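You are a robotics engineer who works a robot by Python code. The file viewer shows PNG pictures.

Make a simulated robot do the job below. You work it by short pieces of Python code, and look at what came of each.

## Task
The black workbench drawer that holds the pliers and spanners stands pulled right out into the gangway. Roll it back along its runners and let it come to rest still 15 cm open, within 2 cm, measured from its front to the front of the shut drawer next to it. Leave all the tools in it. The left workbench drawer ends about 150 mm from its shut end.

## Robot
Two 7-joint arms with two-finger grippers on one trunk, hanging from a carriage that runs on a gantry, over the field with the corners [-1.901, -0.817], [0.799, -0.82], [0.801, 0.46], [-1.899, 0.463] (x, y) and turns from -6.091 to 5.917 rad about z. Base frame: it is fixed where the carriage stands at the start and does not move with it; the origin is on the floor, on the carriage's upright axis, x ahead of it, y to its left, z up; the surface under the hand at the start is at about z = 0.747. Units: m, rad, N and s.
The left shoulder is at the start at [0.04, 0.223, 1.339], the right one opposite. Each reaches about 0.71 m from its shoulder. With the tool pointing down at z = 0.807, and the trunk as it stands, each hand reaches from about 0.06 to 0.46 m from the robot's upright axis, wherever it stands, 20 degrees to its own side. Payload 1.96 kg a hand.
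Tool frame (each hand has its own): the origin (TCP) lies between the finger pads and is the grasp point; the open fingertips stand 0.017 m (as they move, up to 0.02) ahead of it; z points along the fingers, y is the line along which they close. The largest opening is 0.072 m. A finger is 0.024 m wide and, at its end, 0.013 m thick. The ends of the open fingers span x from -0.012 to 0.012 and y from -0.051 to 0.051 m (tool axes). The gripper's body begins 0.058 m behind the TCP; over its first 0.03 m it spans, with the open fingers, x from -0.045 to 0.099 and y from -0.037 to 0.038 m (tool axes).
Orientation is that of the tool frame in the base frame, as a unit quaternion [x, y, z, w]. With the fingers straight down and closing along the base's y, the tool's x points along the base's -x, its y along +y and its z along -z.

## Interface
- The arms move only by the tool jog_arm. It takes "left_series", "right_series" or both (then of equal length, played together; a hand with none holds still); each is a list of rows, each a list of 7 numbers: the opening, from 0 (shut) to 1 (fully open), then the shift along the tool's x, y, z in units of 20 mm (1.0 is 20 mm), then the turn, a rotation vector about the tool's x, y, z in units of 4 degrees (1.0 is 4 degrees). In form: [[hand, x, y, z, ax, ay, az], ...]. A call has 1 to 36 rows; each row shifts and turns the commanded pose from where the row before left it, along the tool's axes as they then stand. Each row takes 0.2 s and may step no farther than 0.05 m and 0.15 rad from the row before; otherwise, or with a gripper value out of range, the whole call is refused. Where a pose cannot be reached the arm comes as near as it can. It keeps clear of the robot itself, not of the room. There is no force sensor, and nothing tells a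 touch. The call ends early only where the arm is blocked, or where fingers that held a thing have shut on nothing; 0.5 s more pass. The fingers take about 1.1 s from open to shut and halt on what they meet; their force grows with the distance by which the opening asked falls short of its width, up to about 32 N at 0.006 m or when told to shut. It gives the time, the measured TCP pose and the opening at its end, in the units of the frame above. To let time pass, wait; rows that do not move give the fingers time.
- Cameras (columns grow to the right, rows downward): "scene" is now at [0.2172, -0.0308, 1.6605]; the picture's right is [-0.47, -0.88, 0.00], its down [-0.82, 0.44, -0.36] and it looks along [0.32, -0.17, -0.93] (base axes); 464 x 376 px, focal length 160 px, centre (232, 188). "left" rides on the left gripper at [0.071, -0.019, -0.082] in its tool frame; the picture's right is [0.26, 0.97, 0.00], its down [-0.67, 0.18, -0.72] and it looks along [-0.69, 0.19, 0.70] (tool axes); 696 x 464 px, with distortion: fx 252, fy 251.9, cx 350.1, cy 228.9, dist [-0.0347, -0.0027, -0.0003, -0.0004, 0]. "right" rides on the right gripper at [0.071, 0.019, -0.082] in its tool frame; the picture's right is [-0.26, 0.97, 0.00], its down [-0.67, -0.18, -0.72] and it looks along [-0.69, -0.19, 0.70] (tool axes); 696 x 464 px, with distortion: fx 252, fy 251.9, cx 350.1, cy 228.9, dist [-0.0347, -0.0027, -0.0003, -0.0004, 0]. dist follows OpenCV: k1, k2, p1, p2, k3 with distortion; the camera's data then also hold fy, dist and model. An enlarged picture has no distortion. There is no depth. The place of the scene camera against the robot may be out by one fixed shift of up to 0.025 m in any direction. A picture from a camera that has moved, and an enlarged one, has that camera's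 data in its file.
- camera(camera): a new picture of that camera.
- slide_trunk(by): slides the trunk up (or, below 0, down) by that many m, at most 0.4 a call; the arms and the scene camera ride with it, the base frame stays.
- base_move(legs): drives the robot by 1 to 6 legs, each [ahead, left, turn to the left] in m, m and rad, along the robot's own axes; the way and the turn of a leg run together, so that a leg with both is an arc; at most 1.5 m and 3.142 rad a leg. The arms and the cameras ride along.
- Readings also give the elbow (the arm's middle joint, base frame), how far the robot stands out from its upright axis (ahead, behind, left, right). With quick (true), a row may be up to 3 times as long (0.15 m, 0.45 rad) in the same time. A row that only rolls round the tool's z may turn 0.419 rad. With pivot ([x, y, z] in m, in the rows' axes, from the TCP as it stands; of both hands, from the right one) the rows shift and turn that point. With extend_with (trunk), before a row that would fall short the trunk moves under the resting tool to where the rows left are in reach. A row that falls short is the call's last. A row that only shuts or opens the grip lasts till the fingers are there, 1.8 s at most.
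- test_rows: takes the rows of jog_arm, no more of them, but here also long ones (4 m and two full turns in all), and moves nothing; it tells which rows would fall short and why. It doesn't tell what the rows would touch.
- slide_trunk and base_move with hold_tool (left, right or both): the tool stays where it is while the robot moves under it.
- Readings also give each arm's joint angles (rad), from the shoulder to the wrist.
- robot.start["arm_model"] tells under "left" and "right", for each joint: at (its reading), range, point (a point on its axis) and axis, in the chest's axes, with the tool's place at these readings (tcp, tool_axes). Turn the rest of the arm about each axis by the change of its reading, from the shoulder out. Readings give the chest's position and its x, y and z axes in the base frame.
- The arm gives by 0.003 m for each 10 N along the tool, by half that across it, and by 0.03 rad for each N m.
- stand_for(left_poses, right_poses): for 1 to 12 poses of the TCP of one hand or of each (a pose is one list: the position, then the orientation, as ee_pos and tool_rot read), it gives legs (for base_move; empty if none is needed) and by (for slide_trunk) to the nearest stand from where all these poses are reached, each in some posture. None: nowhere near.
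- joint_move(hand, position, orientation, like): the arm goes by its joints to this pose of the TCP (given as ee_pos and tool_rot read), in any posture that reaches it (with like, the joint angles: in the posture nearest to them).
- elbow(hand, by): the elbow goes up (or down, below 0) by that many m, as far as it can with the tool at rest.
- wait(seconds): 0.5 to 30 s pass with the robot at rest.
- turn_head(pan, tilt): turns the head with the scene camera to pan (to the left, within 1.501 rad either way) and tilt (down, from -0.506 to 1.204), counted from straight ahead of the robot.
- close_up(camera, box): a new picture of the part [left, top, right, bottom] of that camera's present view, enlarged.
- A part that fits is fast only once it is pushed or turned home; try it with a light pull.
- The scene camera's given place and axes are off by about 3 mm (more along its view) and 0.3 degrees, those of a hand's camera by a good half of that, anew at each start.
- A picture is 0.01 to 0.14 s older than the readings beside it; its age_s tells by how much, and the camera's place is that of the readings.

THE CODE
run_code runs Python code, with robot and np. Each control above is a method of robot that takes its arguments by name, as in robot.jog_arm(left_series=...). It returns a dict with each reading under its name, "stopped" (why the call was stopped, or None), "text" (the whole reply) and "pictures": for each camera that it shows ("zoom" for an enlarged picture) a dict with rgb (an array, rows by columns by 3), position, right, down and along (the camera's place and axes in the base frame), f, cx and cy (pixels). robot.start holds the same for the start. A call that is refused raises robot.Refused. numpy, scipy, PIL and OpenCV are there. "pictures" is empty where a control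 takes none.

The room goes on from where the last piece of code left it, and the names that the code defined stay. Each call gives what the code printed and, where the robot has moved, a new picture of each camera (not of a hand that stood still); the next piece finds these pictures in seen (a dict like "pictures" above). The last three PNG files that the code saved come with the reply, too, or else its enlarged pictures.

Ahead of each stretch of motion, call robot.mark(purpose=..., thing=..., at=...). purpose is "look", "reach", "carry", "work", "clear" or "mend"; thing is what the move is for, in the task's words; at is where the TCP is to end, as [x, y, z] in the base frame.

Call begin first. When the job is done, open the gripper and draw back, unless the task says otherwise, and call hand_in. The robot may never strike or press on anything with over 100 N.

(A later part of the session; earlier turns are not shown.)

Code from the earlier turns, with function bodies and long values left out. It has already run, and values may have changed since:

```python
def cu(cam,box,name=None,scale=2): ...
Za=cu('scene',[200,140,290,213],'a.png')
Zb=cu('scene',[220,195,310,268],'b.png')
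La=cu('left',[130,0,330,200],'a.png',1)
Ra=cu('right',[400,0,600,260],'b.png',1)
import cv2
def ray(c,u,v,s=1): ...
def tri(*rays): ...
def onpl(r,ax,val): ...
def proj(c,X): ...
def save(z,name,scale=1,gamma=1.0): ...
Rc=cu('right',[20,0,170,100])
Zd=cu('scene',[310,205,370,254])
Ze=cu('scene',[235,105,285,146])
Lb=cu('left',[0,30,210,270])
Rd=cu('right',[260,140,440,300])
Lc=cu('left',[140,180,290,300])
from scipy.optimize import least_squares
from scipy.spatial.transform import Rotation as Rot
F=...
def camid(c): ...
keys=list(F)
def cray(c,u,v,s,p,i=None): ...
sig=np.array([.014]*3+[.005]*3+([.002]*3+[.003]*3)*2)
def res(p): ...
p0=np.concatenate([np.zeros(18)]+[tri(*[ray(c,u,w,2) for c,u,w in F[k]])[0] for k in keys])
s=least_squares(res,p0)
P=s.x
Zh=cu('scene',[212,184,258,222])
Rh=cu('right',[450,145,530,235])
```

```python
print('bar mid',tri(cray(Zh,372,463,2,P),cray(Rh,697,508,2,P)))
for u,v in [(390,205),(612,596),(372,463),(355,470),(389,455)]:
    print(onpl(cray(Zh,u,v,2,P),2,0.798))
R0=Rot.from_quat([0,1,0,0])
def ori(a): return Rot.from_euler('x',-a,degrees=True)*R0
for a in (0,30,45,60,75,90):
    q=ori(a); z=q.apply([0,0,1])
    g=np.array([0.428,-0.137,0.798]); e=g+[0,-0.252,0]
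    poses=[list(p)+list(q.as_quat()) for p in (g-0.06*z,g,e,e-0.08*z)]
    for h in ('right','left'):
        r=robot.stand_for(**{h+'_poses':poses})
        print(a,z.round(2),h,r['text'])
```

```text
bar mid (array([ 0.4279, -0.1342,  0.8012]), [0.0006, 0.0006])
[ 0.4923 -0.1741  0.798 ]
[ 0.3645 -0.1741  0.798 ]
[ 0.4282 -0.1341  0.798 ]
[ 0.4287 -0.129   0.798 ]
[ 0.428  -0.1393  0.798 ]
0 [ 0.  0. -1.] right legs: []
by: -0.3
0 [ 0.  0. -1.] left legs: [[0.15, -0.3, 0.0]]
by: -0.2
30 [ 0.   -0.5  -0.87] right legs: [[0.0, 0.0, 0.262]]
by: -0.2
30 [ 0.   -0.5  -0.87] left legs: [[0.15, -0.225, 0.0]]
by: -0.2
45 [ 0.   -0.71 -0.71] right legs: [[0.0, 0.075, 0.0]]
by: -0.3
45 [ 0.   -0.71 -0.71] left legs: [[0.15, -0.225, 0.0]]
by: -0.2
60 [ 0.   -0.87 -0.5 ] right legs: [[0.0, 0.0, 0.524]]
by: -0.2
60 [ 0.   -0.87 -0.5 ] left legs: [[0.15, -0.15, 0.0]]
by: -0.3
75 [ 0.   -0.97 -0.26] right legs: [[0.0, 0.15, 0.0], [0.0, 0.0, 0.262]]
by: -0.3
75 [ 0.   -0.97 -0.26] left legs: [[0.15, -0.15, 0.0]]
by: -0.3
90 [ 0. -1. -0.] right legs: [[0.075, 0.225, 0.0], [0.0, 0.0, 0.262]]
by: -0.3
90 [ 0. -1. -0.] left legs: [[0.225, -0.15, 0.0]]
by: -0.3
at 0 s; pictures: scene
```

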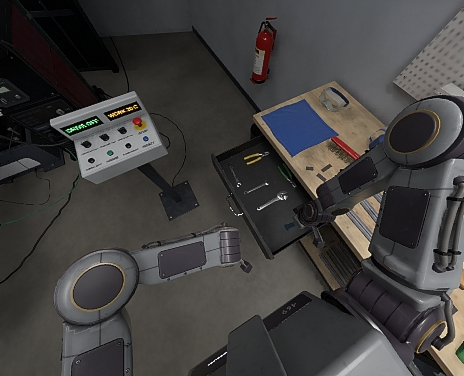

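```python
AM=robot.start['arm_model']
def fk(h,q):
    m=AM[h];R=np.eye(3);t=np.zeros(3);pts=[]
    for i in range(7):
        p=np.array(m['point'][i]);a=np.array(m['axis'][i]);a=a/np.linalg.norm(a)
        pts.append(R@p+t)
        Ri=Rot.from_rotvec(a*(q[i]-m['at'][i])).as_matrix()
        t=R@(p-Ri@p)+t;R=R@Ri
    return R@np.array(m['tcp'])+t,R@np.array(m['tool_axes']).T,pts
def ik(h,pos,Rm,q0):
    rg=np.array(AM[h]['range'])
    def f(q):
        p,R,_=fk(h,q)
        return np.concatenate([(p-pos)*100,Rot.from_matrix(R@Rm.T).as_rotvec()*20,(q-q0)*0.05])
    s=least_squares(f,np.clip(q0,rg[:,0]+.021,rg[:,1]-.021),bounds=(rg[:,0]+.02,rg[:,1]-.02))
    return s.x,np.linalg.norm(s.fun[:6]),np.minimum(s.x-rg[:,0],rg[:,1]-s.x).min()
BAR=np.array([0.428,-0.134,0.799])
for a in (30,40):
  for bx,by,th,dz in [(0.1,0.0,0.4,0),(0.12,0.03,0.4,0),(0.1,0.03,0.4,-0.08),(0.08,0.04,0.35,-0.1),(0.15,0.08,0.2,-0.08),(0.15,0.1,0,-0.1)]:
    Rb_=Rot.from_euler('z',th);c=np.array([bx,by,1.3376+dz])
    o=ori(a);z=o.apply([0,0,1]);q=np.array(AM['right']['at'])
    print(a,(bx,by,th,dz),'L',(Rb_.apply(AM['left']['tcp'])+c).round(2),'R',(Rb_.apply(AM['right']['tcp'])+c).round(2))
    for p in (BAR-0.09*z,BAR,BAR+[0,-.125,0],BAR+[0,-.253,0],BAR+[0,-.253,0]-0.1*z):
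        q,e,m=ik('right',Rb_.inv().apply(p-c),(Rb_.inv()*o).as_matrix(),q)
        print('   ',q.round(2),round(e,3),round(m,2),(Rb_.apply(fk('right',q)[2][3])+c).round(2))
```

```text
30 (0.1, 0.0, 0.4, 0) L [0.35 0.07 1.04] R [ 0.41 -0.2   1.03]
    [ 1.48 -0.25  0.22  1.52  0.67 -0.27  0.59] 0.0 0.15 [ 0.42 -0.03  1.29]
    [ 1.18 -0.19  0.08  1.22  0.6  -0.23  0.5 ] 0.0 0.22 [ 0.41 -0.06  1.21]
    [ 1.18  0.06 -0.06  1.41  0.41  0.03  0.41] 0.0 0.46 [ 0.44 -0.12  1.21]
    [ 1.09  0.32 -0.23  1.34  0.16  0.14  0.24] 0.0 0.72 [ 0.45 -0.19  1.2 ]
    [ 1.46  0.21 -0.26  1.82  0.23  0.24  0.28] 0.0 0.61 [ 0.48 -0.15  1.28]
30 (0.12, 0.03, 0.4, 0) L [0.37 0.1  1.04] R [ 0.43 -0.17  1.03]
    [ 1.49 -0.2   0.22  1.66  0.66 -0.14  0.63] 0.0 0.2 [ 0.45 -0.01  1.29]
    [ 1.18 -0.13  0.08  1.35  0.58 -0.1   0.53] 0.0 0.27 [ 0.44 -0.04  1.21]
    [ 1.15  0.11 -0.08  1.47  0.38  0.13  0.41] 0.0 0.51 [ 0.46 -0.1   1.21]
    [ 1.04  0.37 -0.26  1.34  0.11  0.21  0.22] 0.0 0.77 [ 0.46 -0.18  1.19]
    [ 1.42  0.25 -0.33  1.85  0.16  0.33  0.24] 0.0 0.66 [ 0.5  -0.13  1.27]
30 (0.1, 0.03, 0.4, -0.08) L [0.35 0.1  0.96] R [ 0.41 -0.17  0.95]
    [ 1.81 -0.19  0.24  1.92  0.61 -0.21  0.64] 0.0 0.21 [ 0.44 -0.01  1.29]
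    [ 1.51 -0.12  0.1   1.71  0.55 -0.08  0.57] 0.0 0.28 [ 0.45 -0.03  1.21]
    [ 1.47  0.13 -0.13  1.82  0.36  0.18  0.37] 0.0 0.53 [ 0.47 -0.09  1.21]
    [ 1.38  0.41 -0.38  1.69  0.08  0.27  0.08] 0.0 0.81 [ 0.48 -0.18  1.19]
    [ 1.75  0.25 -0.46  2.09  0.12  0.3   0.1 ] 0.0 0.42 [ 0.48 -0.13  1.28]
30 (0.08, 0.04, 0.35, -0.1) L [0.33 0.1  0.94] R [ 0.38 -0.18  0.93]
    [ 1.89 -0.19  0.23  1.9   0.6  -0.27  0.55] 0.0 0.21 [ 0.41 -0.02  1.29]
    [ 1.59 -0.12  0.09  1.71  0.55 -0.13  0.48] 0.0 0.28 [ 0.43 -0.03  1.22]
    [ 1.57  0.13 -0.15  1.81  0.37  0.11  0.28] 0.0 0.53 [ 0.45 -0.1   1.21]
    [ 1.5   0.41 -0.39  1.67  0.11  0.19 -0.01] 0.0 0.81 [ 0.45 -0.18  1.2 ]
    [ 1.86  0.24 -0.46  2.05  0.15  0.19  0.01] 0.0 0.46 [ 0.45 -0.14  1.29]
30 (0.15, 0.08, 0.2, -0.08) L [0.4  0.1  0.96] R [ 0.41 -0.18  0.95]
    [ 1.81 -0.3   0.28  2.01  0.63 -0.1   0.62] 0.0 0.1 [0.46 0.   1.29]
    [ 1.49 -0.23  0.1   1.78  0.58  0.03  0.53] 0.0 0.17 [ 0.47 -0.02  1.21]
    [ 1.46  0.04 -0.16  1.83  0.36  0.26  0.29] 0.0 0.44 [ 0.49 -0.09  1.2 ]
    [ 1.38  0.32 -0.42  1.65  0.05  0.3  -0.02] 0.0 0.73 [ 0.48 -0.18  1.19]
    [ 1.73  0.16 -0.48  2.08  0.08  0.35 -0.01] 0.0 0.44 [ 0.49 -0.13  1.27]
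30 (0.15, 0.1, 0, -0.1) L [0.4  0.07 0.94] R [ 0.35 -0.21  0.93]
    [ 1.9  -0.38  0.34  1.95  0.68 -0.17  0.46] 0.0 0.02 [ 0.42 -0.02  1.29]
    [ 1.58 -0.31  0.14  1.73  0.63 -0.03  0.36] 0.0 0.09 [ 0.44 -0.04  1.21]
    [ 1.58 -0.05 -0.11  1.77  0.42  0.16  0.12] 0.0 0.36 [ 0.45 -0.11  1.21]
    [ 1.53  0.23 -0.36  1.58  0.15  0.17 -0.18] 0.0 0.64 [ 0.44 -0.19  1.2 ]
    [ 1.88  0.08 -0.36  1.99  0.2   0.19 -0.14] 0.0 0.48 [ 0.44 -0.15  1.29]
40 (0.1, 0.0, 0.4, 0) L [0.35 0.07 1.04] R [ 0.41 -0.2   1.03]
    [ 1.32 -0.38  0.15  1.22  0.84 -0.52  0.51] 0.001 0.02 [ 0.39 -0.01  1.25]
    [ 1.04 -0.29 -0.01  0.97  0.75 -0.47  0.46] 0.0 0.11 [ 0.38 -0.04  1.19]
    [ 1.09 -0.04 -0.06  1.26  0.58 -0.15  0.46] 0.0 0.36 [ 0.42 -0.1   1.19]
    [ 1.01  0.22 -0.2   1.25  0.37  0.02  0.34] 0.0 0.62 [ 0.43 -0.17  1.18]
    [ 1.36  0.09 -0.16  1.71  0.48  0.09  0.43] 0.0 0.49 [ 0.46 -0.12  1.26]
40 (0.12, 0.03, 0.4, 0) L [0.37 0.1  1.04] R [ 0.43 -0.17  1.03]
    [ 1.36 -0.35  0.15  1.41  0.77 -0.41  0.62] 0.001 0.05 [0.42 0.02 1.26]
    [ 1.08 -0.25 -0.    1.15  0.7  -0.34  0.55] 0.0 0.15 [ 0.41 -0.02  1.19]
    [ 1.07 -0.01 -0.11  1.35  0.53 -0.06  0.51] 0.0 0.39 [ 0.44 -0.08  1.19]
    [ 0.96  0.25 -0.26  1.27  0.31  0.09  0.37] 0.0 0.65 [ 0.45 -0.15  1.17]
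    [ 1.32  0.1  -0.24  1.76  0.41  0.18  0.46] 0.0 0.5 [ 0.48 -0.1   1.25]
40 (0.1, 0.03, 0.4, -0.08) L [0.35 0.1  0.96] R [ 0.41 -0.17  0.95]
    [ 1.7  -0.33  0.23  1.72  0.73 -0.43  0.65] 0.0 0.07 [0.41 0.02 1.26]
    [ 1.43 -0.24  0.07  1.57  0.67 -0.28  0.6 ] 0.0 0.16 [ 0.43 -0.01  1.19]
    [ 1.39  0.   -0.12  1.73  0.52  0.02  0.5 ] 0.0 0.4 [ 0.46 -0.07  1.18]
    [ 1.3   0.28 -0.34  1.65  0.29  0.2   0.28] 0.0 0.68 [ 0.47 -0.14  1.17]
    [ 1.63  0.11 -0.31  2.03  0.37  0.2   0.36] 0.0 0.48 [ 0.48 -0.09  1.25]
40 (0.08, 0.04, 0.35, -0.1) L [0.33 0.1  0.94] R [ 0.38 -0.18  0.93]
    [ 1.77 -0.34  0.21  1.71  0.72 -0.48  0.56] 0.0 0.06 [0.39 0.02 1.26]
    [ 1.51 -0.24  0.06  1.58  0.67 -0.31  0.52] 0.0 0.16 [ 0.41 -0.01  1.19]
    [ 1.49  0.   -0.13  1.72  0.52 -0.02  0.4 ] 0.0 0.4 [ 0.44 -0.07  1.19]
    [ 1.41  0.28 -0.36  1.64  0.3   0.14  0.17] 0.0 0.68 [ 0.45 -0.15  1.17]
    [ 1.74  0.1  -0.33  2.01  0.38  0.12  0.25] 0.0 0.5 [ 0.45 -0.1   1.25]
40 (0.15, 0.08, 0.2, -0.08) L [0.4  0.1  0.96] R [ 0.41 -0.18  0.95]
    [ 1.67 -0.38  0.34  1.81  0.86 -0.29  0.61] 0.0 0.02 [0.45 0.02 1.26]
    [ 1.4  -0.29  0.14  1.64  0.79 -0.13  0.53] 0.0 0.12 [ 0.45 -0.01  1.19]
    [ 1.38 -0.03 -0.08  1.74  0.61  0.14  0.4 ] 0.0 0.37 [ 0.48 -0.07  1.18]
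    [ 1.32  0.24 -0.33  1.62  0.33  0.27  0.14] 0.0 0.64 [ 0.48 -0.15  1.17]
    [ 1.63  0.07 -0.29  2.03  0.43  0.29  0.25] 0.0 0.47 [ 0.49 -0.1   1.25]
40 (0.15, 0.1, 0, -0.1) L [0.4  0.07 0.94] R [ 0.35 -0.21  0.93]
    [ 1.69 -0.38  0.48  1.73  1.08 -0.26  0.37] 0.001 0.02 [ 0.43 -0.01  1.24]
    [ 1.45 -0.29  0.27  1.57  0.97 -0.1   0.29] 0.0 0.11 [ 0.43 -0.04  1.18]
    [ 1.49 -0.02  0.06  1.68  0.77  0.12  0.14] 0.0 0.38 [ 0.45 -0.12  1.19]
    [ 1.47  0.24 -0.19  1.54  0.48  0.2  -0.14] 0.0 0.64 [ 0.44 -0.19  1.19]
    [ 1.78  0.09 -0.11  1.94  0.62  0.2   0.  ] 0.0 0.5 [ 0.45 -0.15  1.27]
at 0 s; pictures: none, as the robot has not moved
```

```python
def chain(h,q):
    p,R,pts=fk(h,q);L=[pts[3],pts[4],pts[5],p]
    return np.concatenate([np.linspace(L[i],L[i+1],10) for i in range(3)])
LC=chain('left',AM['left']['at'])
a=30
for bx,by,th,dz in [(0.08,-0.02,0.6,0),(0.06,-0.03,0.7,0),(0.08,0,0.7,0),(0.06,-0.03,0.8,0),(0.08,-0.03,0.8,0),(0.06,-0.05,0.9,0)]:
    Rb_=Rot.from_euler('z',th);c=np.array([bx,by,1.3376+dz])
    o=ori(a);z=o.apply([0,0,1]);q=np.array(AM['right']['at'])
    print(a,(bx,by,th,dz),'L',(Rb_.apply(AM['left']['tcp'])+c).round(2),'R',(Rb_.apply(AM['right']['tcp'])+c).round(2))
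    for p in (BAR-0.07*z,BAR,BAR+[0,-.125,0],BAR+[0,-.253,0],BAR+[0,-.253,0]-0.1*z):
        q,e,m=ik('right',Rb_.inv().apply(p-c),(Rb_.inv()*o).as_matrix(),q)
        d=np.linalg.norm(chain('right',q)[:,None]-LC[None],axis=2).min()
        print('   ',q.round(2),round(e,3),round(m,2),round(d,3))
```

```text
30 (0.08, -0.02, 0.6, 0) L [0.31 0.1  1.04] R [ 0.42 -0.16  1.03]
    [ 1.43 -0.06  0.19  1.54  0.62 -0.21  0.63] 0.0 0.34 0.137
    [ 1.19 -0.02  0.11  1.3   0.55 -0.19  0.57] 0.0 0.38 0.162
    [ 1.16  0.21 -0.03  1.46  0.36  0.07  0.47] 0.0 0.61 0.246
    [ 1.01  0.45 -0.19  1.37  0.11  0.19  0.3 ] 0.0 0.86 0.311
    [ 1.42  0.36 -0.29  1.86  0.17  0.29  0.32] 0.0 0.65 0.294
30 (0.06, -0.03, 0.7, 0) L [0.27 0.11 1.04] R [ 0.41 -0.13  1.03]
    [ 1.44  0.04  0.17  1.55  0.58 -0.21  0.63] 0.0 0.44 0.171
    [ 1.2   0.07  0.11  1.3   0.51 -0.19  0.58] 0.0 0.47 0.194
    [ 1.14  0.3  -0.03  1.45  0.33  0.06  0.48] 0.0 0.7 0.268
    [ 0.97  0.53 -0.16  1.34  0.07  0.17  0.32] 0.0 0.94 0.33
    [ 1.4   0.45 -0.31  1.84  0.13  0.28  0.32] 0.0 0.67 0.315
30 (0.08, 0, 0.7, 0) L [0.29 0.14 1.04] R [ 0.43 -0.1   1.03]
    [ 1.43  0.08  0.16  1.67  0.57 -0.08  0.67] 0.0 0.48 0.176
    [ 1.19  0.11  0.11  1.41  0.5  -0.07  0.61] 0.0 0.51 0.203
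    [ 1.1   0.34 -0.05  1.5   0.29  0.16  0.48] 0.0 0.74 0.278
    [ 0.89  0.57 -0.18  1.34  0.01  0.23  0.31] 0.0 0.97 0.34
    [ 1.33  0.48 -0.36  1.86  0.04  0.37  0.3 ] 0.0 0.66 0.322
30 (0.06, -0.03, 0.8, 0) L [0.26 0.13 1.04] R [ 0.42 -0.1   1.03]
    [ 1.44  0.14  0.16  1.63  0.55 -0.14  0.68] 0.0 0.55 0.197
    [ 1.19  0.16  0.12  1.38  0.47 -0.12  0.63] 0.0 0.57 0.22
    [ 1.1   0.38 -0.03  1.49  0.28  0.12  0.51] 0.0 0.78 0.289
    [ 0.88  0.6  -0.14  1.35  0.01  0.21  0.36] 0.0 1.0 0.348
    [ 1.33  0.53 -0.34  1.86  0.04  0.34  0.34] 0.0 0.66 0.332
30 (0.08, -0.03, 0.8, 0) L [0.28 0.13 1.04] R [ 0.44 -0.1   1.03]
    [ 1.43  0.12  0.18  1.68  0.56 -0.1   0.73] 0.0 0.52 0.182
    [ 1.18  0.14  0.13  1.43  0.48 -0.08  0.68] 0.0 0.54 0.207
    [ 1.08  0.35 -0.02  1.54  0.29  0.17  0.56] 0.0 0.75 0.281
    [ 0.86  0.56 -0.15  1.4   0.01  0.28  0.4 ] 0.0 0.97 0.34
    [ 1.29  0.49 -0.33  1.91  0.03  0.41  0.38] 0.0 0.61 0.324
30 (0.06, -0.05, 0.9, 0) L [0.24 0.13 1.04] R [ 0.43 -0.08  1.03]
    [ 1.43  0.2   0.16  1.66  0.52 -0.12  0.73] 0.0 0.61 0.211
    [ 1.18  0.22  0.13  1.41  0.45 -0.11  0.68] 0.0 0.62 0.233
    [ 1.07  0.42 -0.01  1.52  0.25  0.14  0.57] 0.0 0.83 0.299
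    [ 0.82  0.62 -0.1   1.38 -0.02  0.25  0.42] 0.0 1.02 0.354
    [ 1.27  0.56 -0.33  1.89 -0.    0.38  0.39] 0.0 0.63 0.339
at 0 s; pictures: none, as the robot has not moved
```

```python
robot.mark(purpose='reach',thing='handle of the black workbench drawer',at=[0.428,-0.132,0.802])
r=robot.base_move(legs=[[0.0505,-0.040,0.697]])
print(r['text']); last=r
```

```text
clock: 2.3
left_ee_pos: [0.273, 0.1183, 1.0384]
left_tool_rot: [-0.341, 0.94, 0.001, 0.0]
left_grip_width: 0.0718
left_joint angles: [1.791, -0.202, 1.115, 1.824, 1.037, -0.091, 0.431]
left_elbow: [0.1858, 0.2751, 1.3813]
right_ee_pos: [0.4116, -0.1242, 1.0349]
right_tool_rot: [-0.342, 0.94, 0.001, -0.001]
right_grip_width: 0.0718
right_joint angles: [2.335, 0.449, -0.262, 2.484, 0.106, 0.232, -0.482]
right_elbow: [0.4517, -0.1376, 1.4783]
trunk travel left (down, up): [-0.662, 0.178]
robot x, y, heading: [0.0596, -0.0208, 0.7]
stands out: [0.353, 0.094, 0.283, 0.407]
chest position: [0.0592, -0.0203, 1.3401]
chest axes: [[0.7658, 0.6431, -0.0002], [-0.6431, 0.7658, 0.0], [0.0001, 0.0001, 1.0]]
head pan, tilt: [-0.494, 1.201]
at 2 s; pictures: scene, right, left
```

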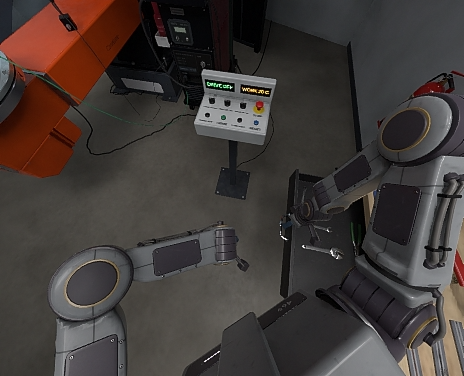

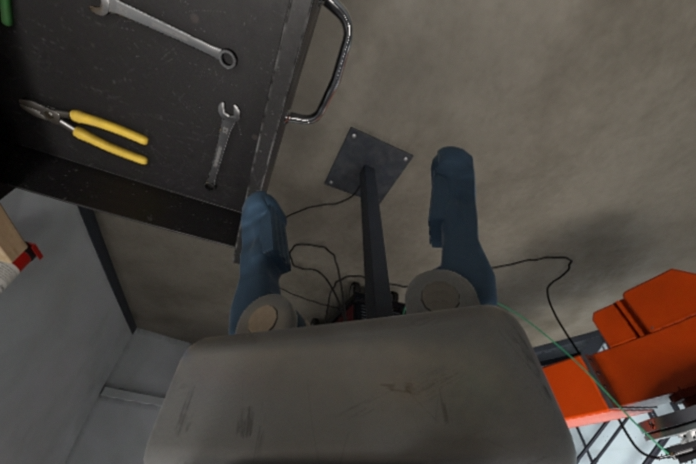

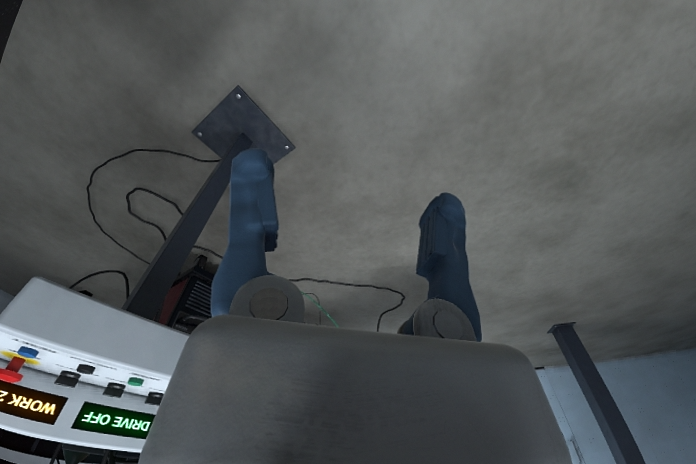

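```python
print(proj(seen['right'],BAR),proj(seen['right'],[0.4923,-0.175,0.799]))
Ri=cu('right',[200,0,400,135]); save(Ri,'a.png',2,0.7)
print(proj(Ri,BAR)*2,proj(Ri,[0.4923,-0.175,0.799])*2,proj(Ri,[0.4731,-0.2626,0.7554])*2)
def rows_from(p0,R0_,poses,grips):
    rows=[];p=np.array(p0);R=R0_
    for (pp,RR),g in zip(poses,grips):
        d=R.inv().apply(pp-p)/0.02; w=np.degrees((R.inv()*RR).as_rotvec())/4
        rows.append([float(g)]+[float(x) for x in d]+[float(x) for x in w]);p=pp;R=RR
    return rows
def ease(n):
    t=np.arange(1,n+1)/n; return 0.5-0.5*np.cos(np.pi*t)
O=ori(30);ZT=O.apply([0,0,1])
p0=np.array(last['right_ee_pos']);Rs=Rot.from_quat(last['right_tool_rot'])
PRE=BAR-0.05*ZT
ctrl=PRE-0.06*ZT
rv=(Rs.inv()*O).as_rotvec()
ss=ease(12)
poses=[((1-s)**2*p0+2*s*(1-s)*ctrl+s*s*PRE,Rs*Rot.from_rotvec(rv*min(1,s*1.05))) for s in ss]
grips=[1-(1-0.42)*min(1,(i+1)/8) for i in range(12)]
rows=rows_from(p0,Rs,poses,grips)
print(np.array(rows).round(2))
print(robot.test_rows(right_series=rows)['text'])
```

```text
[335.11446154  80.53904661] [284.88171843 117.08099816]
None {'position': array([ 0.3444, -0.1542,  1.1159]), 'right': array([-0.4215,  0.9068, -0.    ]), 'down': array([0.6332, 0.2944, 0.7158]), 'along': array([ 0.6491,  0.3017, -0.6984]), 'f': 793.1, 'cx': 514.6, 'cy': 757.2, 'age_s': 0.023} (460, 696, 3)
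[933.92035227 568.61872361] [615.11320565 803.9859292 ] [229.59955821 421.6704536 ]
[[ 0.93 -0.07  0.04  0.24  0.13  0.05  0.17]
 [ 0.86 -0.2   0.12  0.68  0.38  0.14  0.51]
 [ 0.78 -0.29  0.2   1.03  0.6   0.22  0.82]
 [ 0.71 -0.32  0.28  1.25  0.78  0.28  1.06]
 [ 0.64 -0.3   0.34  1.32  0.91  0.33  1.24]
 [ 0.56 -0.24  0.36  1.27  0.98  0.35  1.33]
 [ 0.49 -0.15  0.32  1.12  0.98  0.35  1.33]
 [ 0.42 -0.08  0.24  0.93  0.91  0.33  1.24]
 [ 0.42 -0.03  0.14  0.72  0.78  0.28  1.06]
 [ 0.42 -0.01  0.07  0.51  0.6   0.22  0.82]
 [ 0.42 -0.    0.02  0.31  0.15  0.05  0.2 ]
 [ 0.42 -0.    0.    0.1   0.    0.    0.  ]]
every row is in reach
at 2 s; pictures: scene, a.png
```

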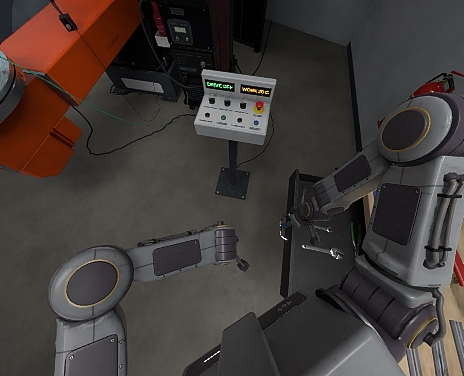

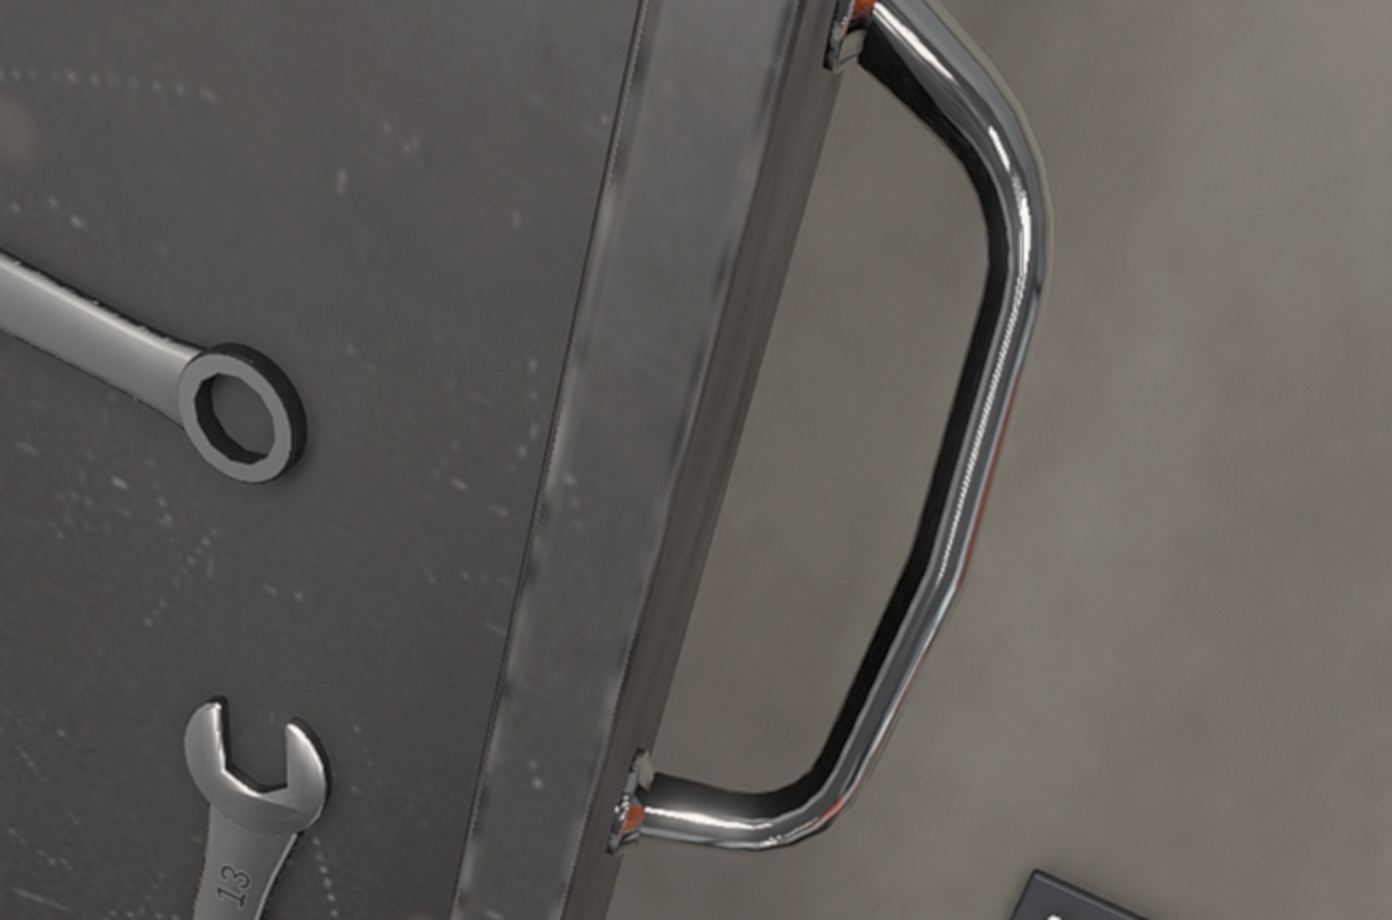

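```python
robot.mark(purpose='reach',thing='handle of the black workbench drawer',at=[float(x) for x in PRE])
r=robot.jog_arm(right_series=rows); last=r
print(r['text'],PRE,O.as_quat())
Rj=cu('right',[230,60,500,300]); save(Rj,'a.png',2,0.7)
print(proj(Rj,BAR)*2,proj(Rj,[0.4923,-0.175,0.799])*2)
```

```text
clock: 5.1
left_ee_pos: [0.2732, 0.1185, 1.0385]
left_tool_rot: [-0.341, 0.94, 0.001, 0.0]
left_grip_width: 0.0718
left_joint angles: [1.791, -0.204, 1.115, 1.824, 1.037, -0.091, 0.431]
left_elbow: [0.1858, 0.2751, 1.3813]
right_ee_pos: [0.4295, -0.1098, 0.8422]
right_tool_rot: [0.0, 0.966, -0.26, 0.002]
right_grip_width: 0.0305
right_joint angles: [1.367, 0.077, 0.152, 1.496, 0.567, -0.175, 0.604]
right_elbow: [0.432, -0.0148, 1.2574]
right joints allow a turn about the tool's z of: [2.793, -4.014]
trunk travel left (down, up): [-0.662, 0.178]
robot x, y, heading: [0.0597, -0.0208, 0.7]
stands out: [0.353, 0.094, 0.283, 0.341]
chest position: [0.0594, -0.0202, 1.3401]
chest axes: [[0.7657, 0.6432, 0.0], [-0.6432, 0.7657, 0.0], [0.0, 0.0, 1.0]]
head pan, tilt: [-0.494, 1.201] [ 0.428      -0.109       0.84230127] [ 0.          0.96592583 -0.25881905  0.        ]
None {'position': array([ 0.3583, -0.0505,  0.9047]), 'right': array([ 0.2659,  0.8335, -0.4843]), 'down': array([0.6734, 0.1989, 0.712 ]), 'along': array([ 0.6898, -0.5155, -0.5084]), 'f': 469.3, 'cx': 318.3, 'cy': 324.9, 'age_s': 0.043} (460, 696, 3)
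[637.41956744 358.68108125] [560.96953016 606.13485825]
at 5 s; pictures: scene, right, a.png
```

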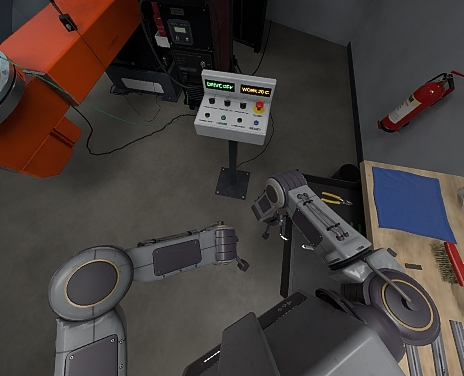

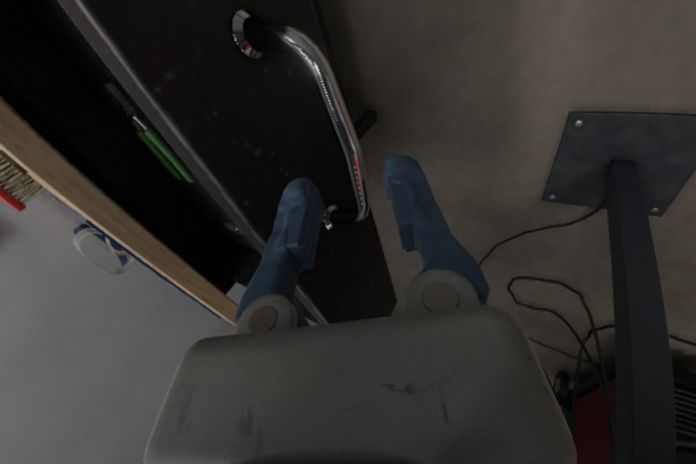

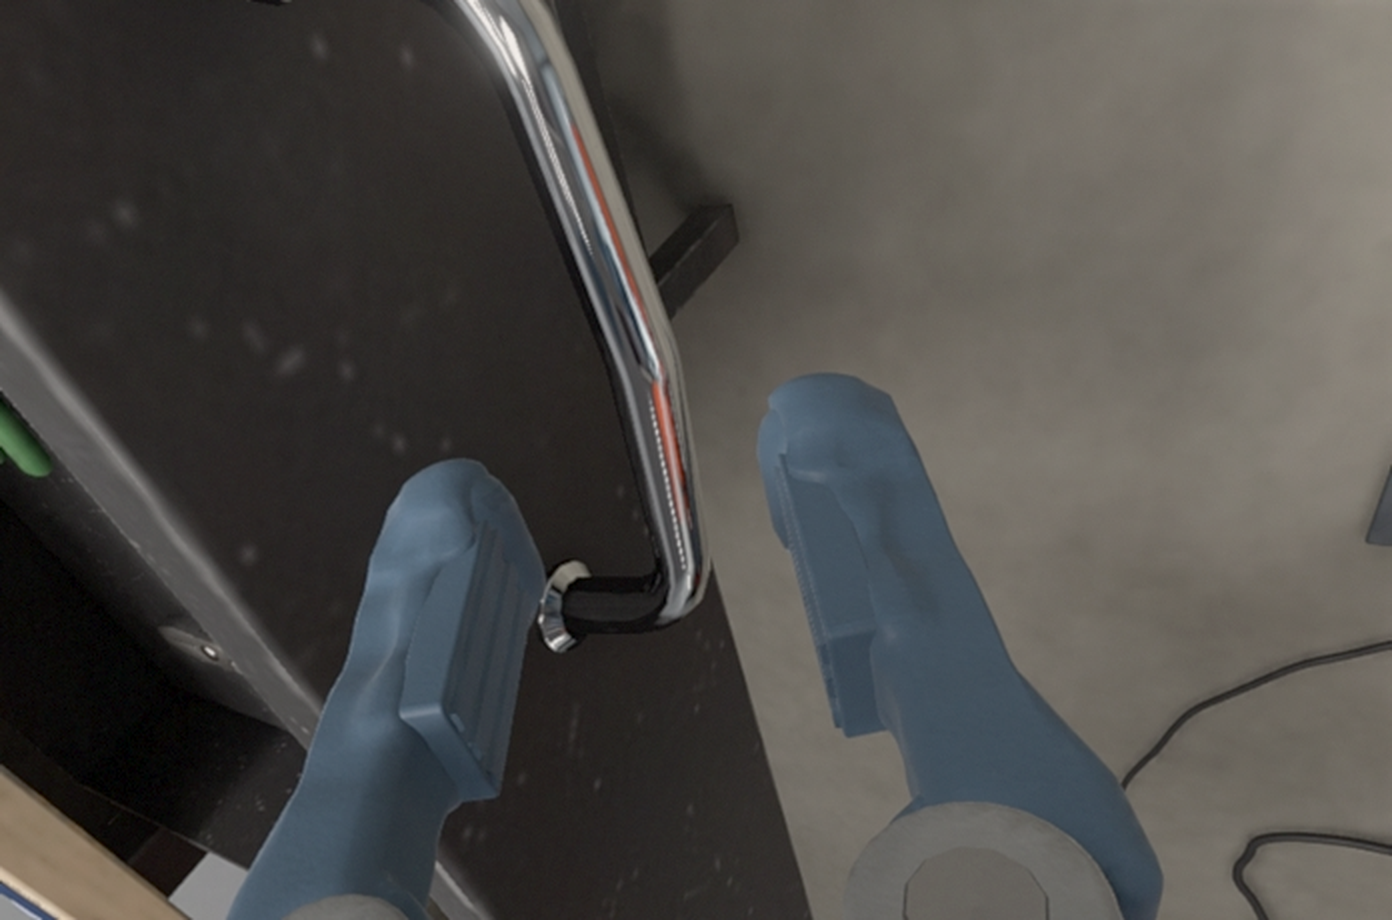

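```python
B2,e=tri(cray(Rj,642,360,2,P,2),cray(Ri,935,575,2,P,2),cray(Rh,697,508,2,P,2)); print(B2,e)
print('post',tri(cray(Rj,562,606,2,P,2),cray(Ri,624,801,2,P,2)))
p0=np.array(last['right_ee_pos']);Rs=Rot.from_quat(last['right_tool_rot'])
d=Rs.inv().apply(B2-p0);print(d)
assert abs(d[1])<0.005 and 0.044<d[2]<0.056
d[2]-=0.002; d[0]=0
w=np.diff(np.r_[0,ease(5)])
rows=[[0.42]+[float(x) for x in d*k/0.02]+[0,0,0] for k in w]+[[0,0,0,0,0,0,0]]
robot.mark(purpose='reach',thing='handle of the black workbench drawer',at=[float(x) for x in p0+Rs.apply(d)])
r=robot.jog_arm(right_series=rows); last=r
print(r['text'])
```

```text
[ 0.428  -0.1339  0.7999] [0.001, 0.0003, 0.0012]
post (array([ 0.4896, -0.1739,  0.8002]), [0.0002, 0.0002])
[0.00168836 0.00038629 0.04867597]
clock: 7.6
left_ee_pos: [0.2731, 0.1181, 1.0385]
left_tool_rot: [-0.341, 0.94, 0.001, 0.0]
left_grip_width: 0.0718
left_joint angles: [1.792, -0.202, 1.117, 1.824, 1.037, -0.091, 0.431]
left_elbow: [0.1858, 0.2751, 1.3813]
right_ee_pos: [0.4295, -0.1335, 0.8014]
right_tool_rot: [0.005, 0.966, -0.26, 0.002]
right_grip_width: 0.0055
right_joint angles: [1.197, 0.094, 0.117, 1.312, 0.518, -0.173, 0.574]
right_elbow: [0.4236, -0.0337, 1.2197]
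right joints allow a turn about the tool's z of: [3.665, -4.189]
trunk travel left (down, up): [-0.662, 0.178]
robot x, y, heading: [0.0597, -0.0208, 0.7]
stands out: [0.353, 0.094, 0.283, 0.35]
chest position: [0.0593, -0.0205, 1.34]
chest axes: [[0.7657, 0.6432, -0.0003], [-0.6432, 0.7657, -0.0002], [0.0001, 0.0003, 1.0]]
head pan, tilt: [-0.494, 1.201]
at 8 s; pictures: scene, right
```

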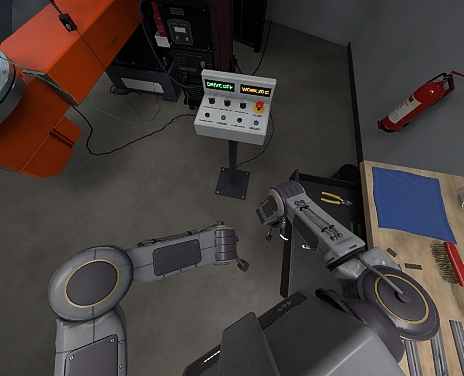

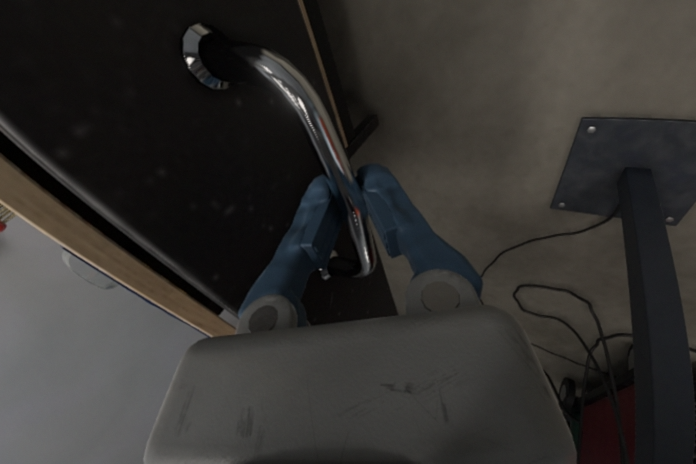

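```python
G0=seen['right']; grasp=last
p0=np.array(last['right_ee_pos'])
dv=np.array([0,-0.251,0])
d=O.inv().apply(dv)
w=np.diff(np.r_[0,ease(20)])
rows=[[0.0]+[float(x) for x in d*k/0.02]+[0,0,0] for k in w]
t=robot.test_rows(right_series=rows)['text'];print(t)
assert 'every row is in reach' in t
robot.mark(purpose='work',thing='black workbench drawer',at=[float(x) for x in p0+dv])
r=robot.jog_arm(right_series=rows); last=r
print(r['stopped'],r['text'])
```

```text
every row is in reach
None clock: 11.9
left_ee_pos: [0.273, 0.1198, 1.0392]
left_tool_rot: [-0.341, 0.94, 0.001, 0.0]
left_grip_width: 0.0718
left_joint angles: [1.792, -0.202, 1.117, 1.824, 1.037, -0.091, 0.431]
left_elbow: [0.1858, 0.2751, 1.3813]
right_ee_pos: [0.4299, -0.3822, 0.8015]
right_tool_rot: [0.006, 0.966, -0.259, 0.001]
right_grip_width: 0.0052
right_joint angles: [0.972, 0.562, -0.143, 1.33, 0.077, 0.162, 0.293]
right_elbow: [0.4526, -0.1687, 1.1931]
right joints allow a turn about the tool's z of: [3.665, -5.934]
trunk travel left (down, up): [-0.662, 0.178]
robot x, y, heading: [0.0597, -0.0208, 0.7]
stands out: [0.353, 0.094, 0.284, 0.539]
chest position: [0.0598, -0.0195, 1.3381]
chest axes: [[0.7657, 0.6432, 0.0002], [-0.6432, 0.7657, 0.0007], [0.0003, -0.0007, 1.0]]
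head pan, tilt: [-0.494, 1.201]
at 12 s; pictures: scene, right
```

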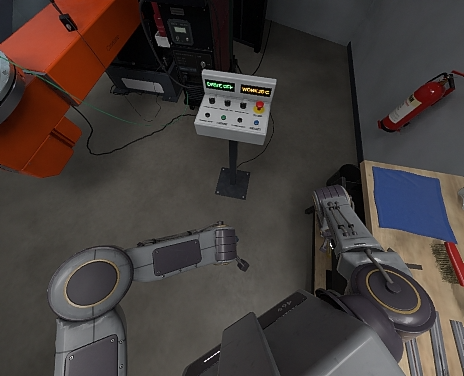

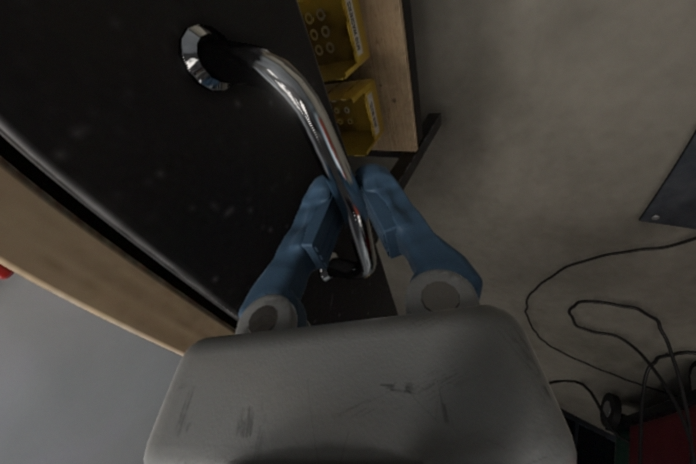

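```python
p0=np.array(last['right_ee_pos'])
s=ease(9);w=np.diff(np.r_[0,s]);D=0.18
rows=[[0.42,0,0,0,0,0,0]]+[[float(np.clip(0.42+(si*D-0.05)/0.11*0.58,0.42,1)),0,0,float(-D*k/0.02),0,0,0] for k,si in zip(w,s)]
t=robot.test_rows(right_series=rows)['text'];print(t)
assert 'every row is in reach' in t
robot.mark(purpose='clear',thing='black workbench drawer',at=[float(x) for x in p0-D*ZT])
r=robot.jog_arm(right_series=rows); last=r
print(r['stopped'],r['text'])
Rk=cu('right',[130,0,450,260]); save(Rk,'a.png',2,0.6)
Zk=cu('scene',[280,150,440,310]); save(Zk,'b.png',2,0.6)
```

```text
every row is in reach
None clock: 15.0
left_ee_pos: [0.2742, 0.1187, 1.0379]
left_tool_rot: [-0.341, 0.94, 0.001, 0.0]
left_grip_width: 0.0718
left_joint angles: [1.791, -0.204, 1.115, 1.824, 1.037, -0.091, 0.431]
left_elbow: [0.1858, 0.2751, 1.3813]
right_ee_pos: [0.43, -0.2926, 0.9578]
right_tool_rot: [-0.002, 0.966, -0.258, 0.003]
right_grip_width: 0.0717
right_joint angles: [1.737, 0.403, -0.367, 2.138, 0.22, 0.284, 0.297]
right_elbow: [0.4877, -0.0974, 1.3529]
right joints allow a turn about the tool's z of: [2.967, -3.665]
trunk travel left (down, up): [-0.662, 0.178]
robot x, y, heading: [0.0597, -0.0208, 0.7]
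stands out: [0.353, 0.094, 0.283, 0.494]
chest position: [0.0592, -0.0209, 1.3388]
chest axes: [[0.7657, 0.6432, 0.0001], [-0.6432, 0.7657, 0.0], [0.0, 0.0, 1.0]]
head pan, tilt: [-0.494, 1.201]
None {'position': array([ 0.3562, -0.2352,  1.0172]), 'right': array([ 0.259 ,  0.8385, -0.4793]), 'down': array([0.6692, 0.2022, 0.715 ]), 'along': array([ 0.6965, -0.506 , -0.5087]), 'f': 415.8, 'cx': 457.4, 'cy': 406.6, 'age_s': 0.046} (460, 696, 3)
None {'position': array([0.2455, 0.0959, 1.6606]), 'right': array([ 0.2034, -0.9791,  0.    ]), 'down': array([-0.9125, -0.1895, -0.3624]), 'along': array([ 0.3548,  0.0737, -0.932 ]), 'f': 375.6, 'cx': -68.8, 'cy': 89.3, 'age_s': 0.034} (376, 464, 3)
at 15 s; pictures: scene, right, a.png, b.png
```

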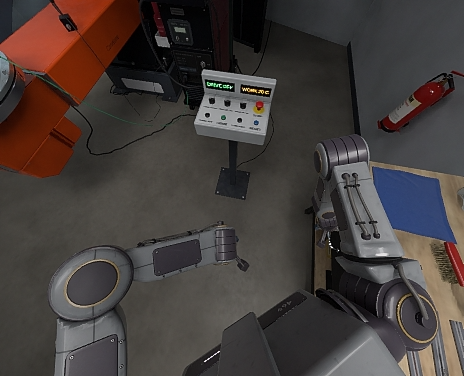

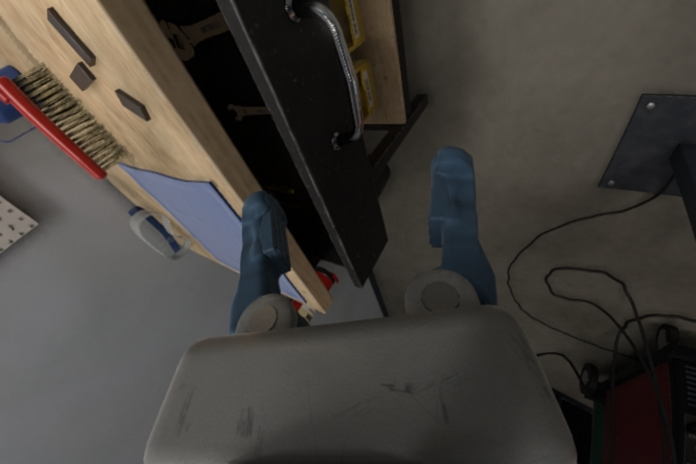

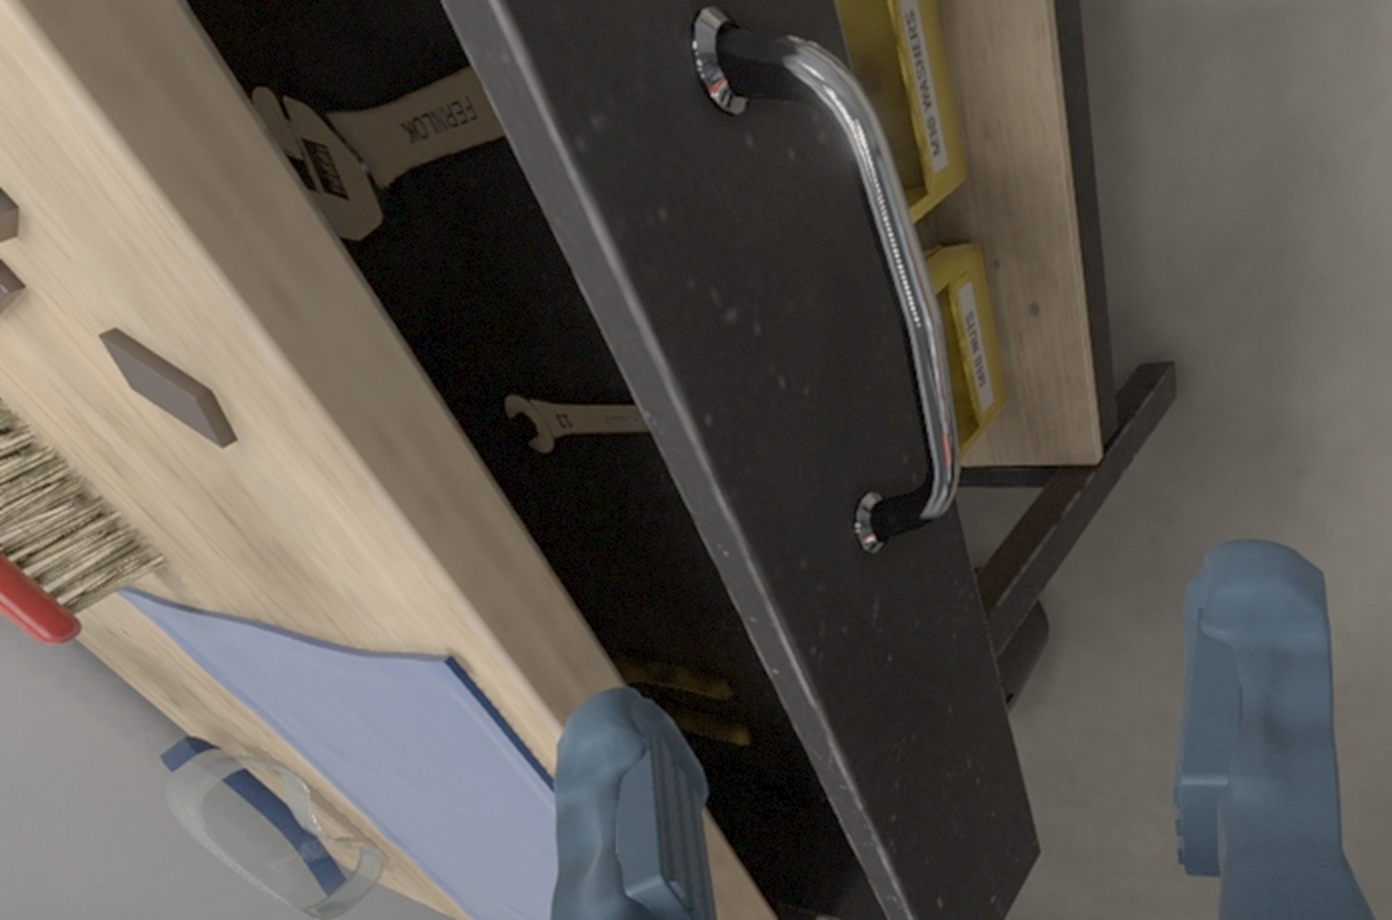

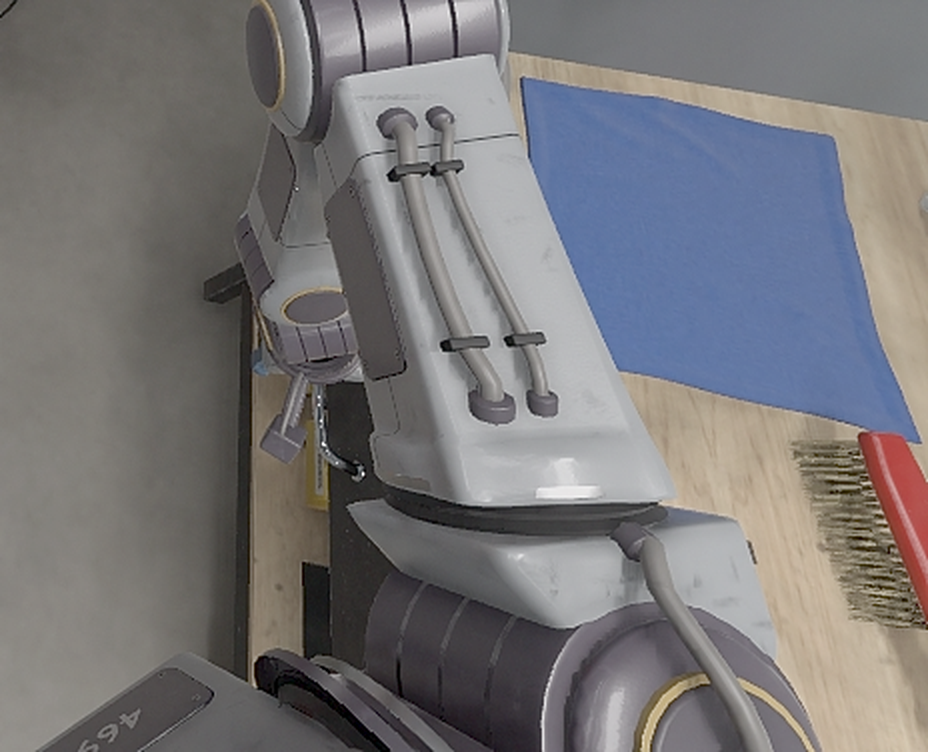

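```python
import time
print('posts',onpl(cray(Rk,718,61,2,P,2),2,0.800),onpl(cray(Rk,868,522,2,P,2),2,0.800))
print('post tri',tri(cray(Rk,718,61,2,P,2),cray(Zk,363,471,2,P,0)))
print('top edge',onpl(cray(Rk,500,0,2,P,2),2,0.857),onpl(cray(Rk,905,900,2,P,2),2,0.857))
print('bottom edge z',onpl(cray(Rk,835,0,2,P,2),1,-0.4245),onpl(cray(Rk,1039,850,2,P,2),1,-0.4245))
print('bench lower edge',onpl(cray(Rk,183,0,2,P,2),2,0.862),onpl(cray(Rk,620,683,2,P,2),2,0.862))
for z in (0.737,0.74,0.743): print('shut',onpl(cray(Rc,915,371,2,P,2),2,z),onpl(cray(Zd,293,314,2,P,0),2,z))
time.sleep(2)
Rl=cu('right',[130,0,450,260])
g=lambda z:cv2.cvtColor(z['rgb'],cv2.COLOR_RGB2GRAY).astype(np.float32)[0:70,330:415]
print(cv2.phaseCorrelate(g(Rk),g(Rl)))
```

```text
posts [ 0.3613 -0.4207  0.8   ] [ 0.4878 -0.4209  0.8   ]
post tri (array([ 0.3654, -0.4348,  0.7868]), [0.0043, 0.0043])
top edge [ 0.3407 -0.4214  0.857 ] [ 0.6401 -0.4208  0.857 ]
bottom edge z [ 0.3591 -0.4245  0.7375] [ 0.7421 -0.4245  0.7389]
bench lower edge [ 0.3183 -0.5207  0.862 ] [ 0.527  -0.5232  0.862 ]
shut [ 0.0881 -0.5794  0.737 ] [ 0.0879 -0.5795  0.737 ]
shut [ 0.0885 -0.5771  0.74  ] [ 0.0884 -0.5777  0.74  ]
shut [ 0.0889 -0.5748  0.743 ] [ 0.0888 -0.5759  0.743 ]
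None {'position': array([ 0.3562, -0.2352,  1.0172]), 'right': array([ 0.259 ,  0.8385, -0.4793]), 'down': array([0.6692, 0.2022, 0.715 ]), 'along': array([ 0.6965, -0.506 , -0.5087]), 'f': 415.8, 'cx': 457.4, 'cy': 406.6, 'age_s': 0.046} (460, 696, 3)
((-0.009059651166055005, -0.012355946867536716), 0.9866369791972784)
at 15 s; pictures: 048_zoom.png
```

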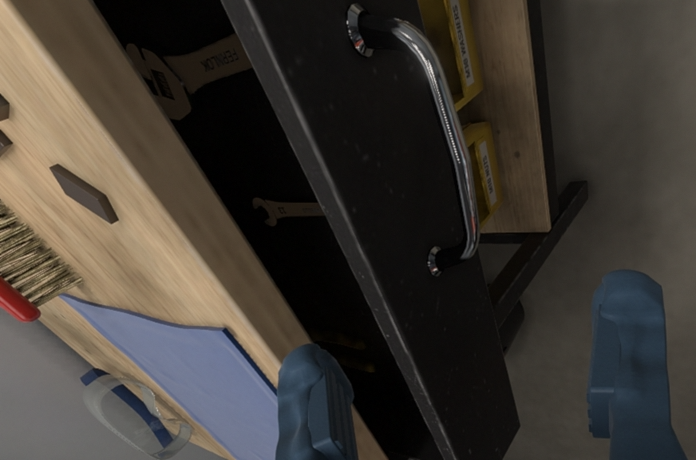

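Request:
hand_in()

```text
Handed in.
```

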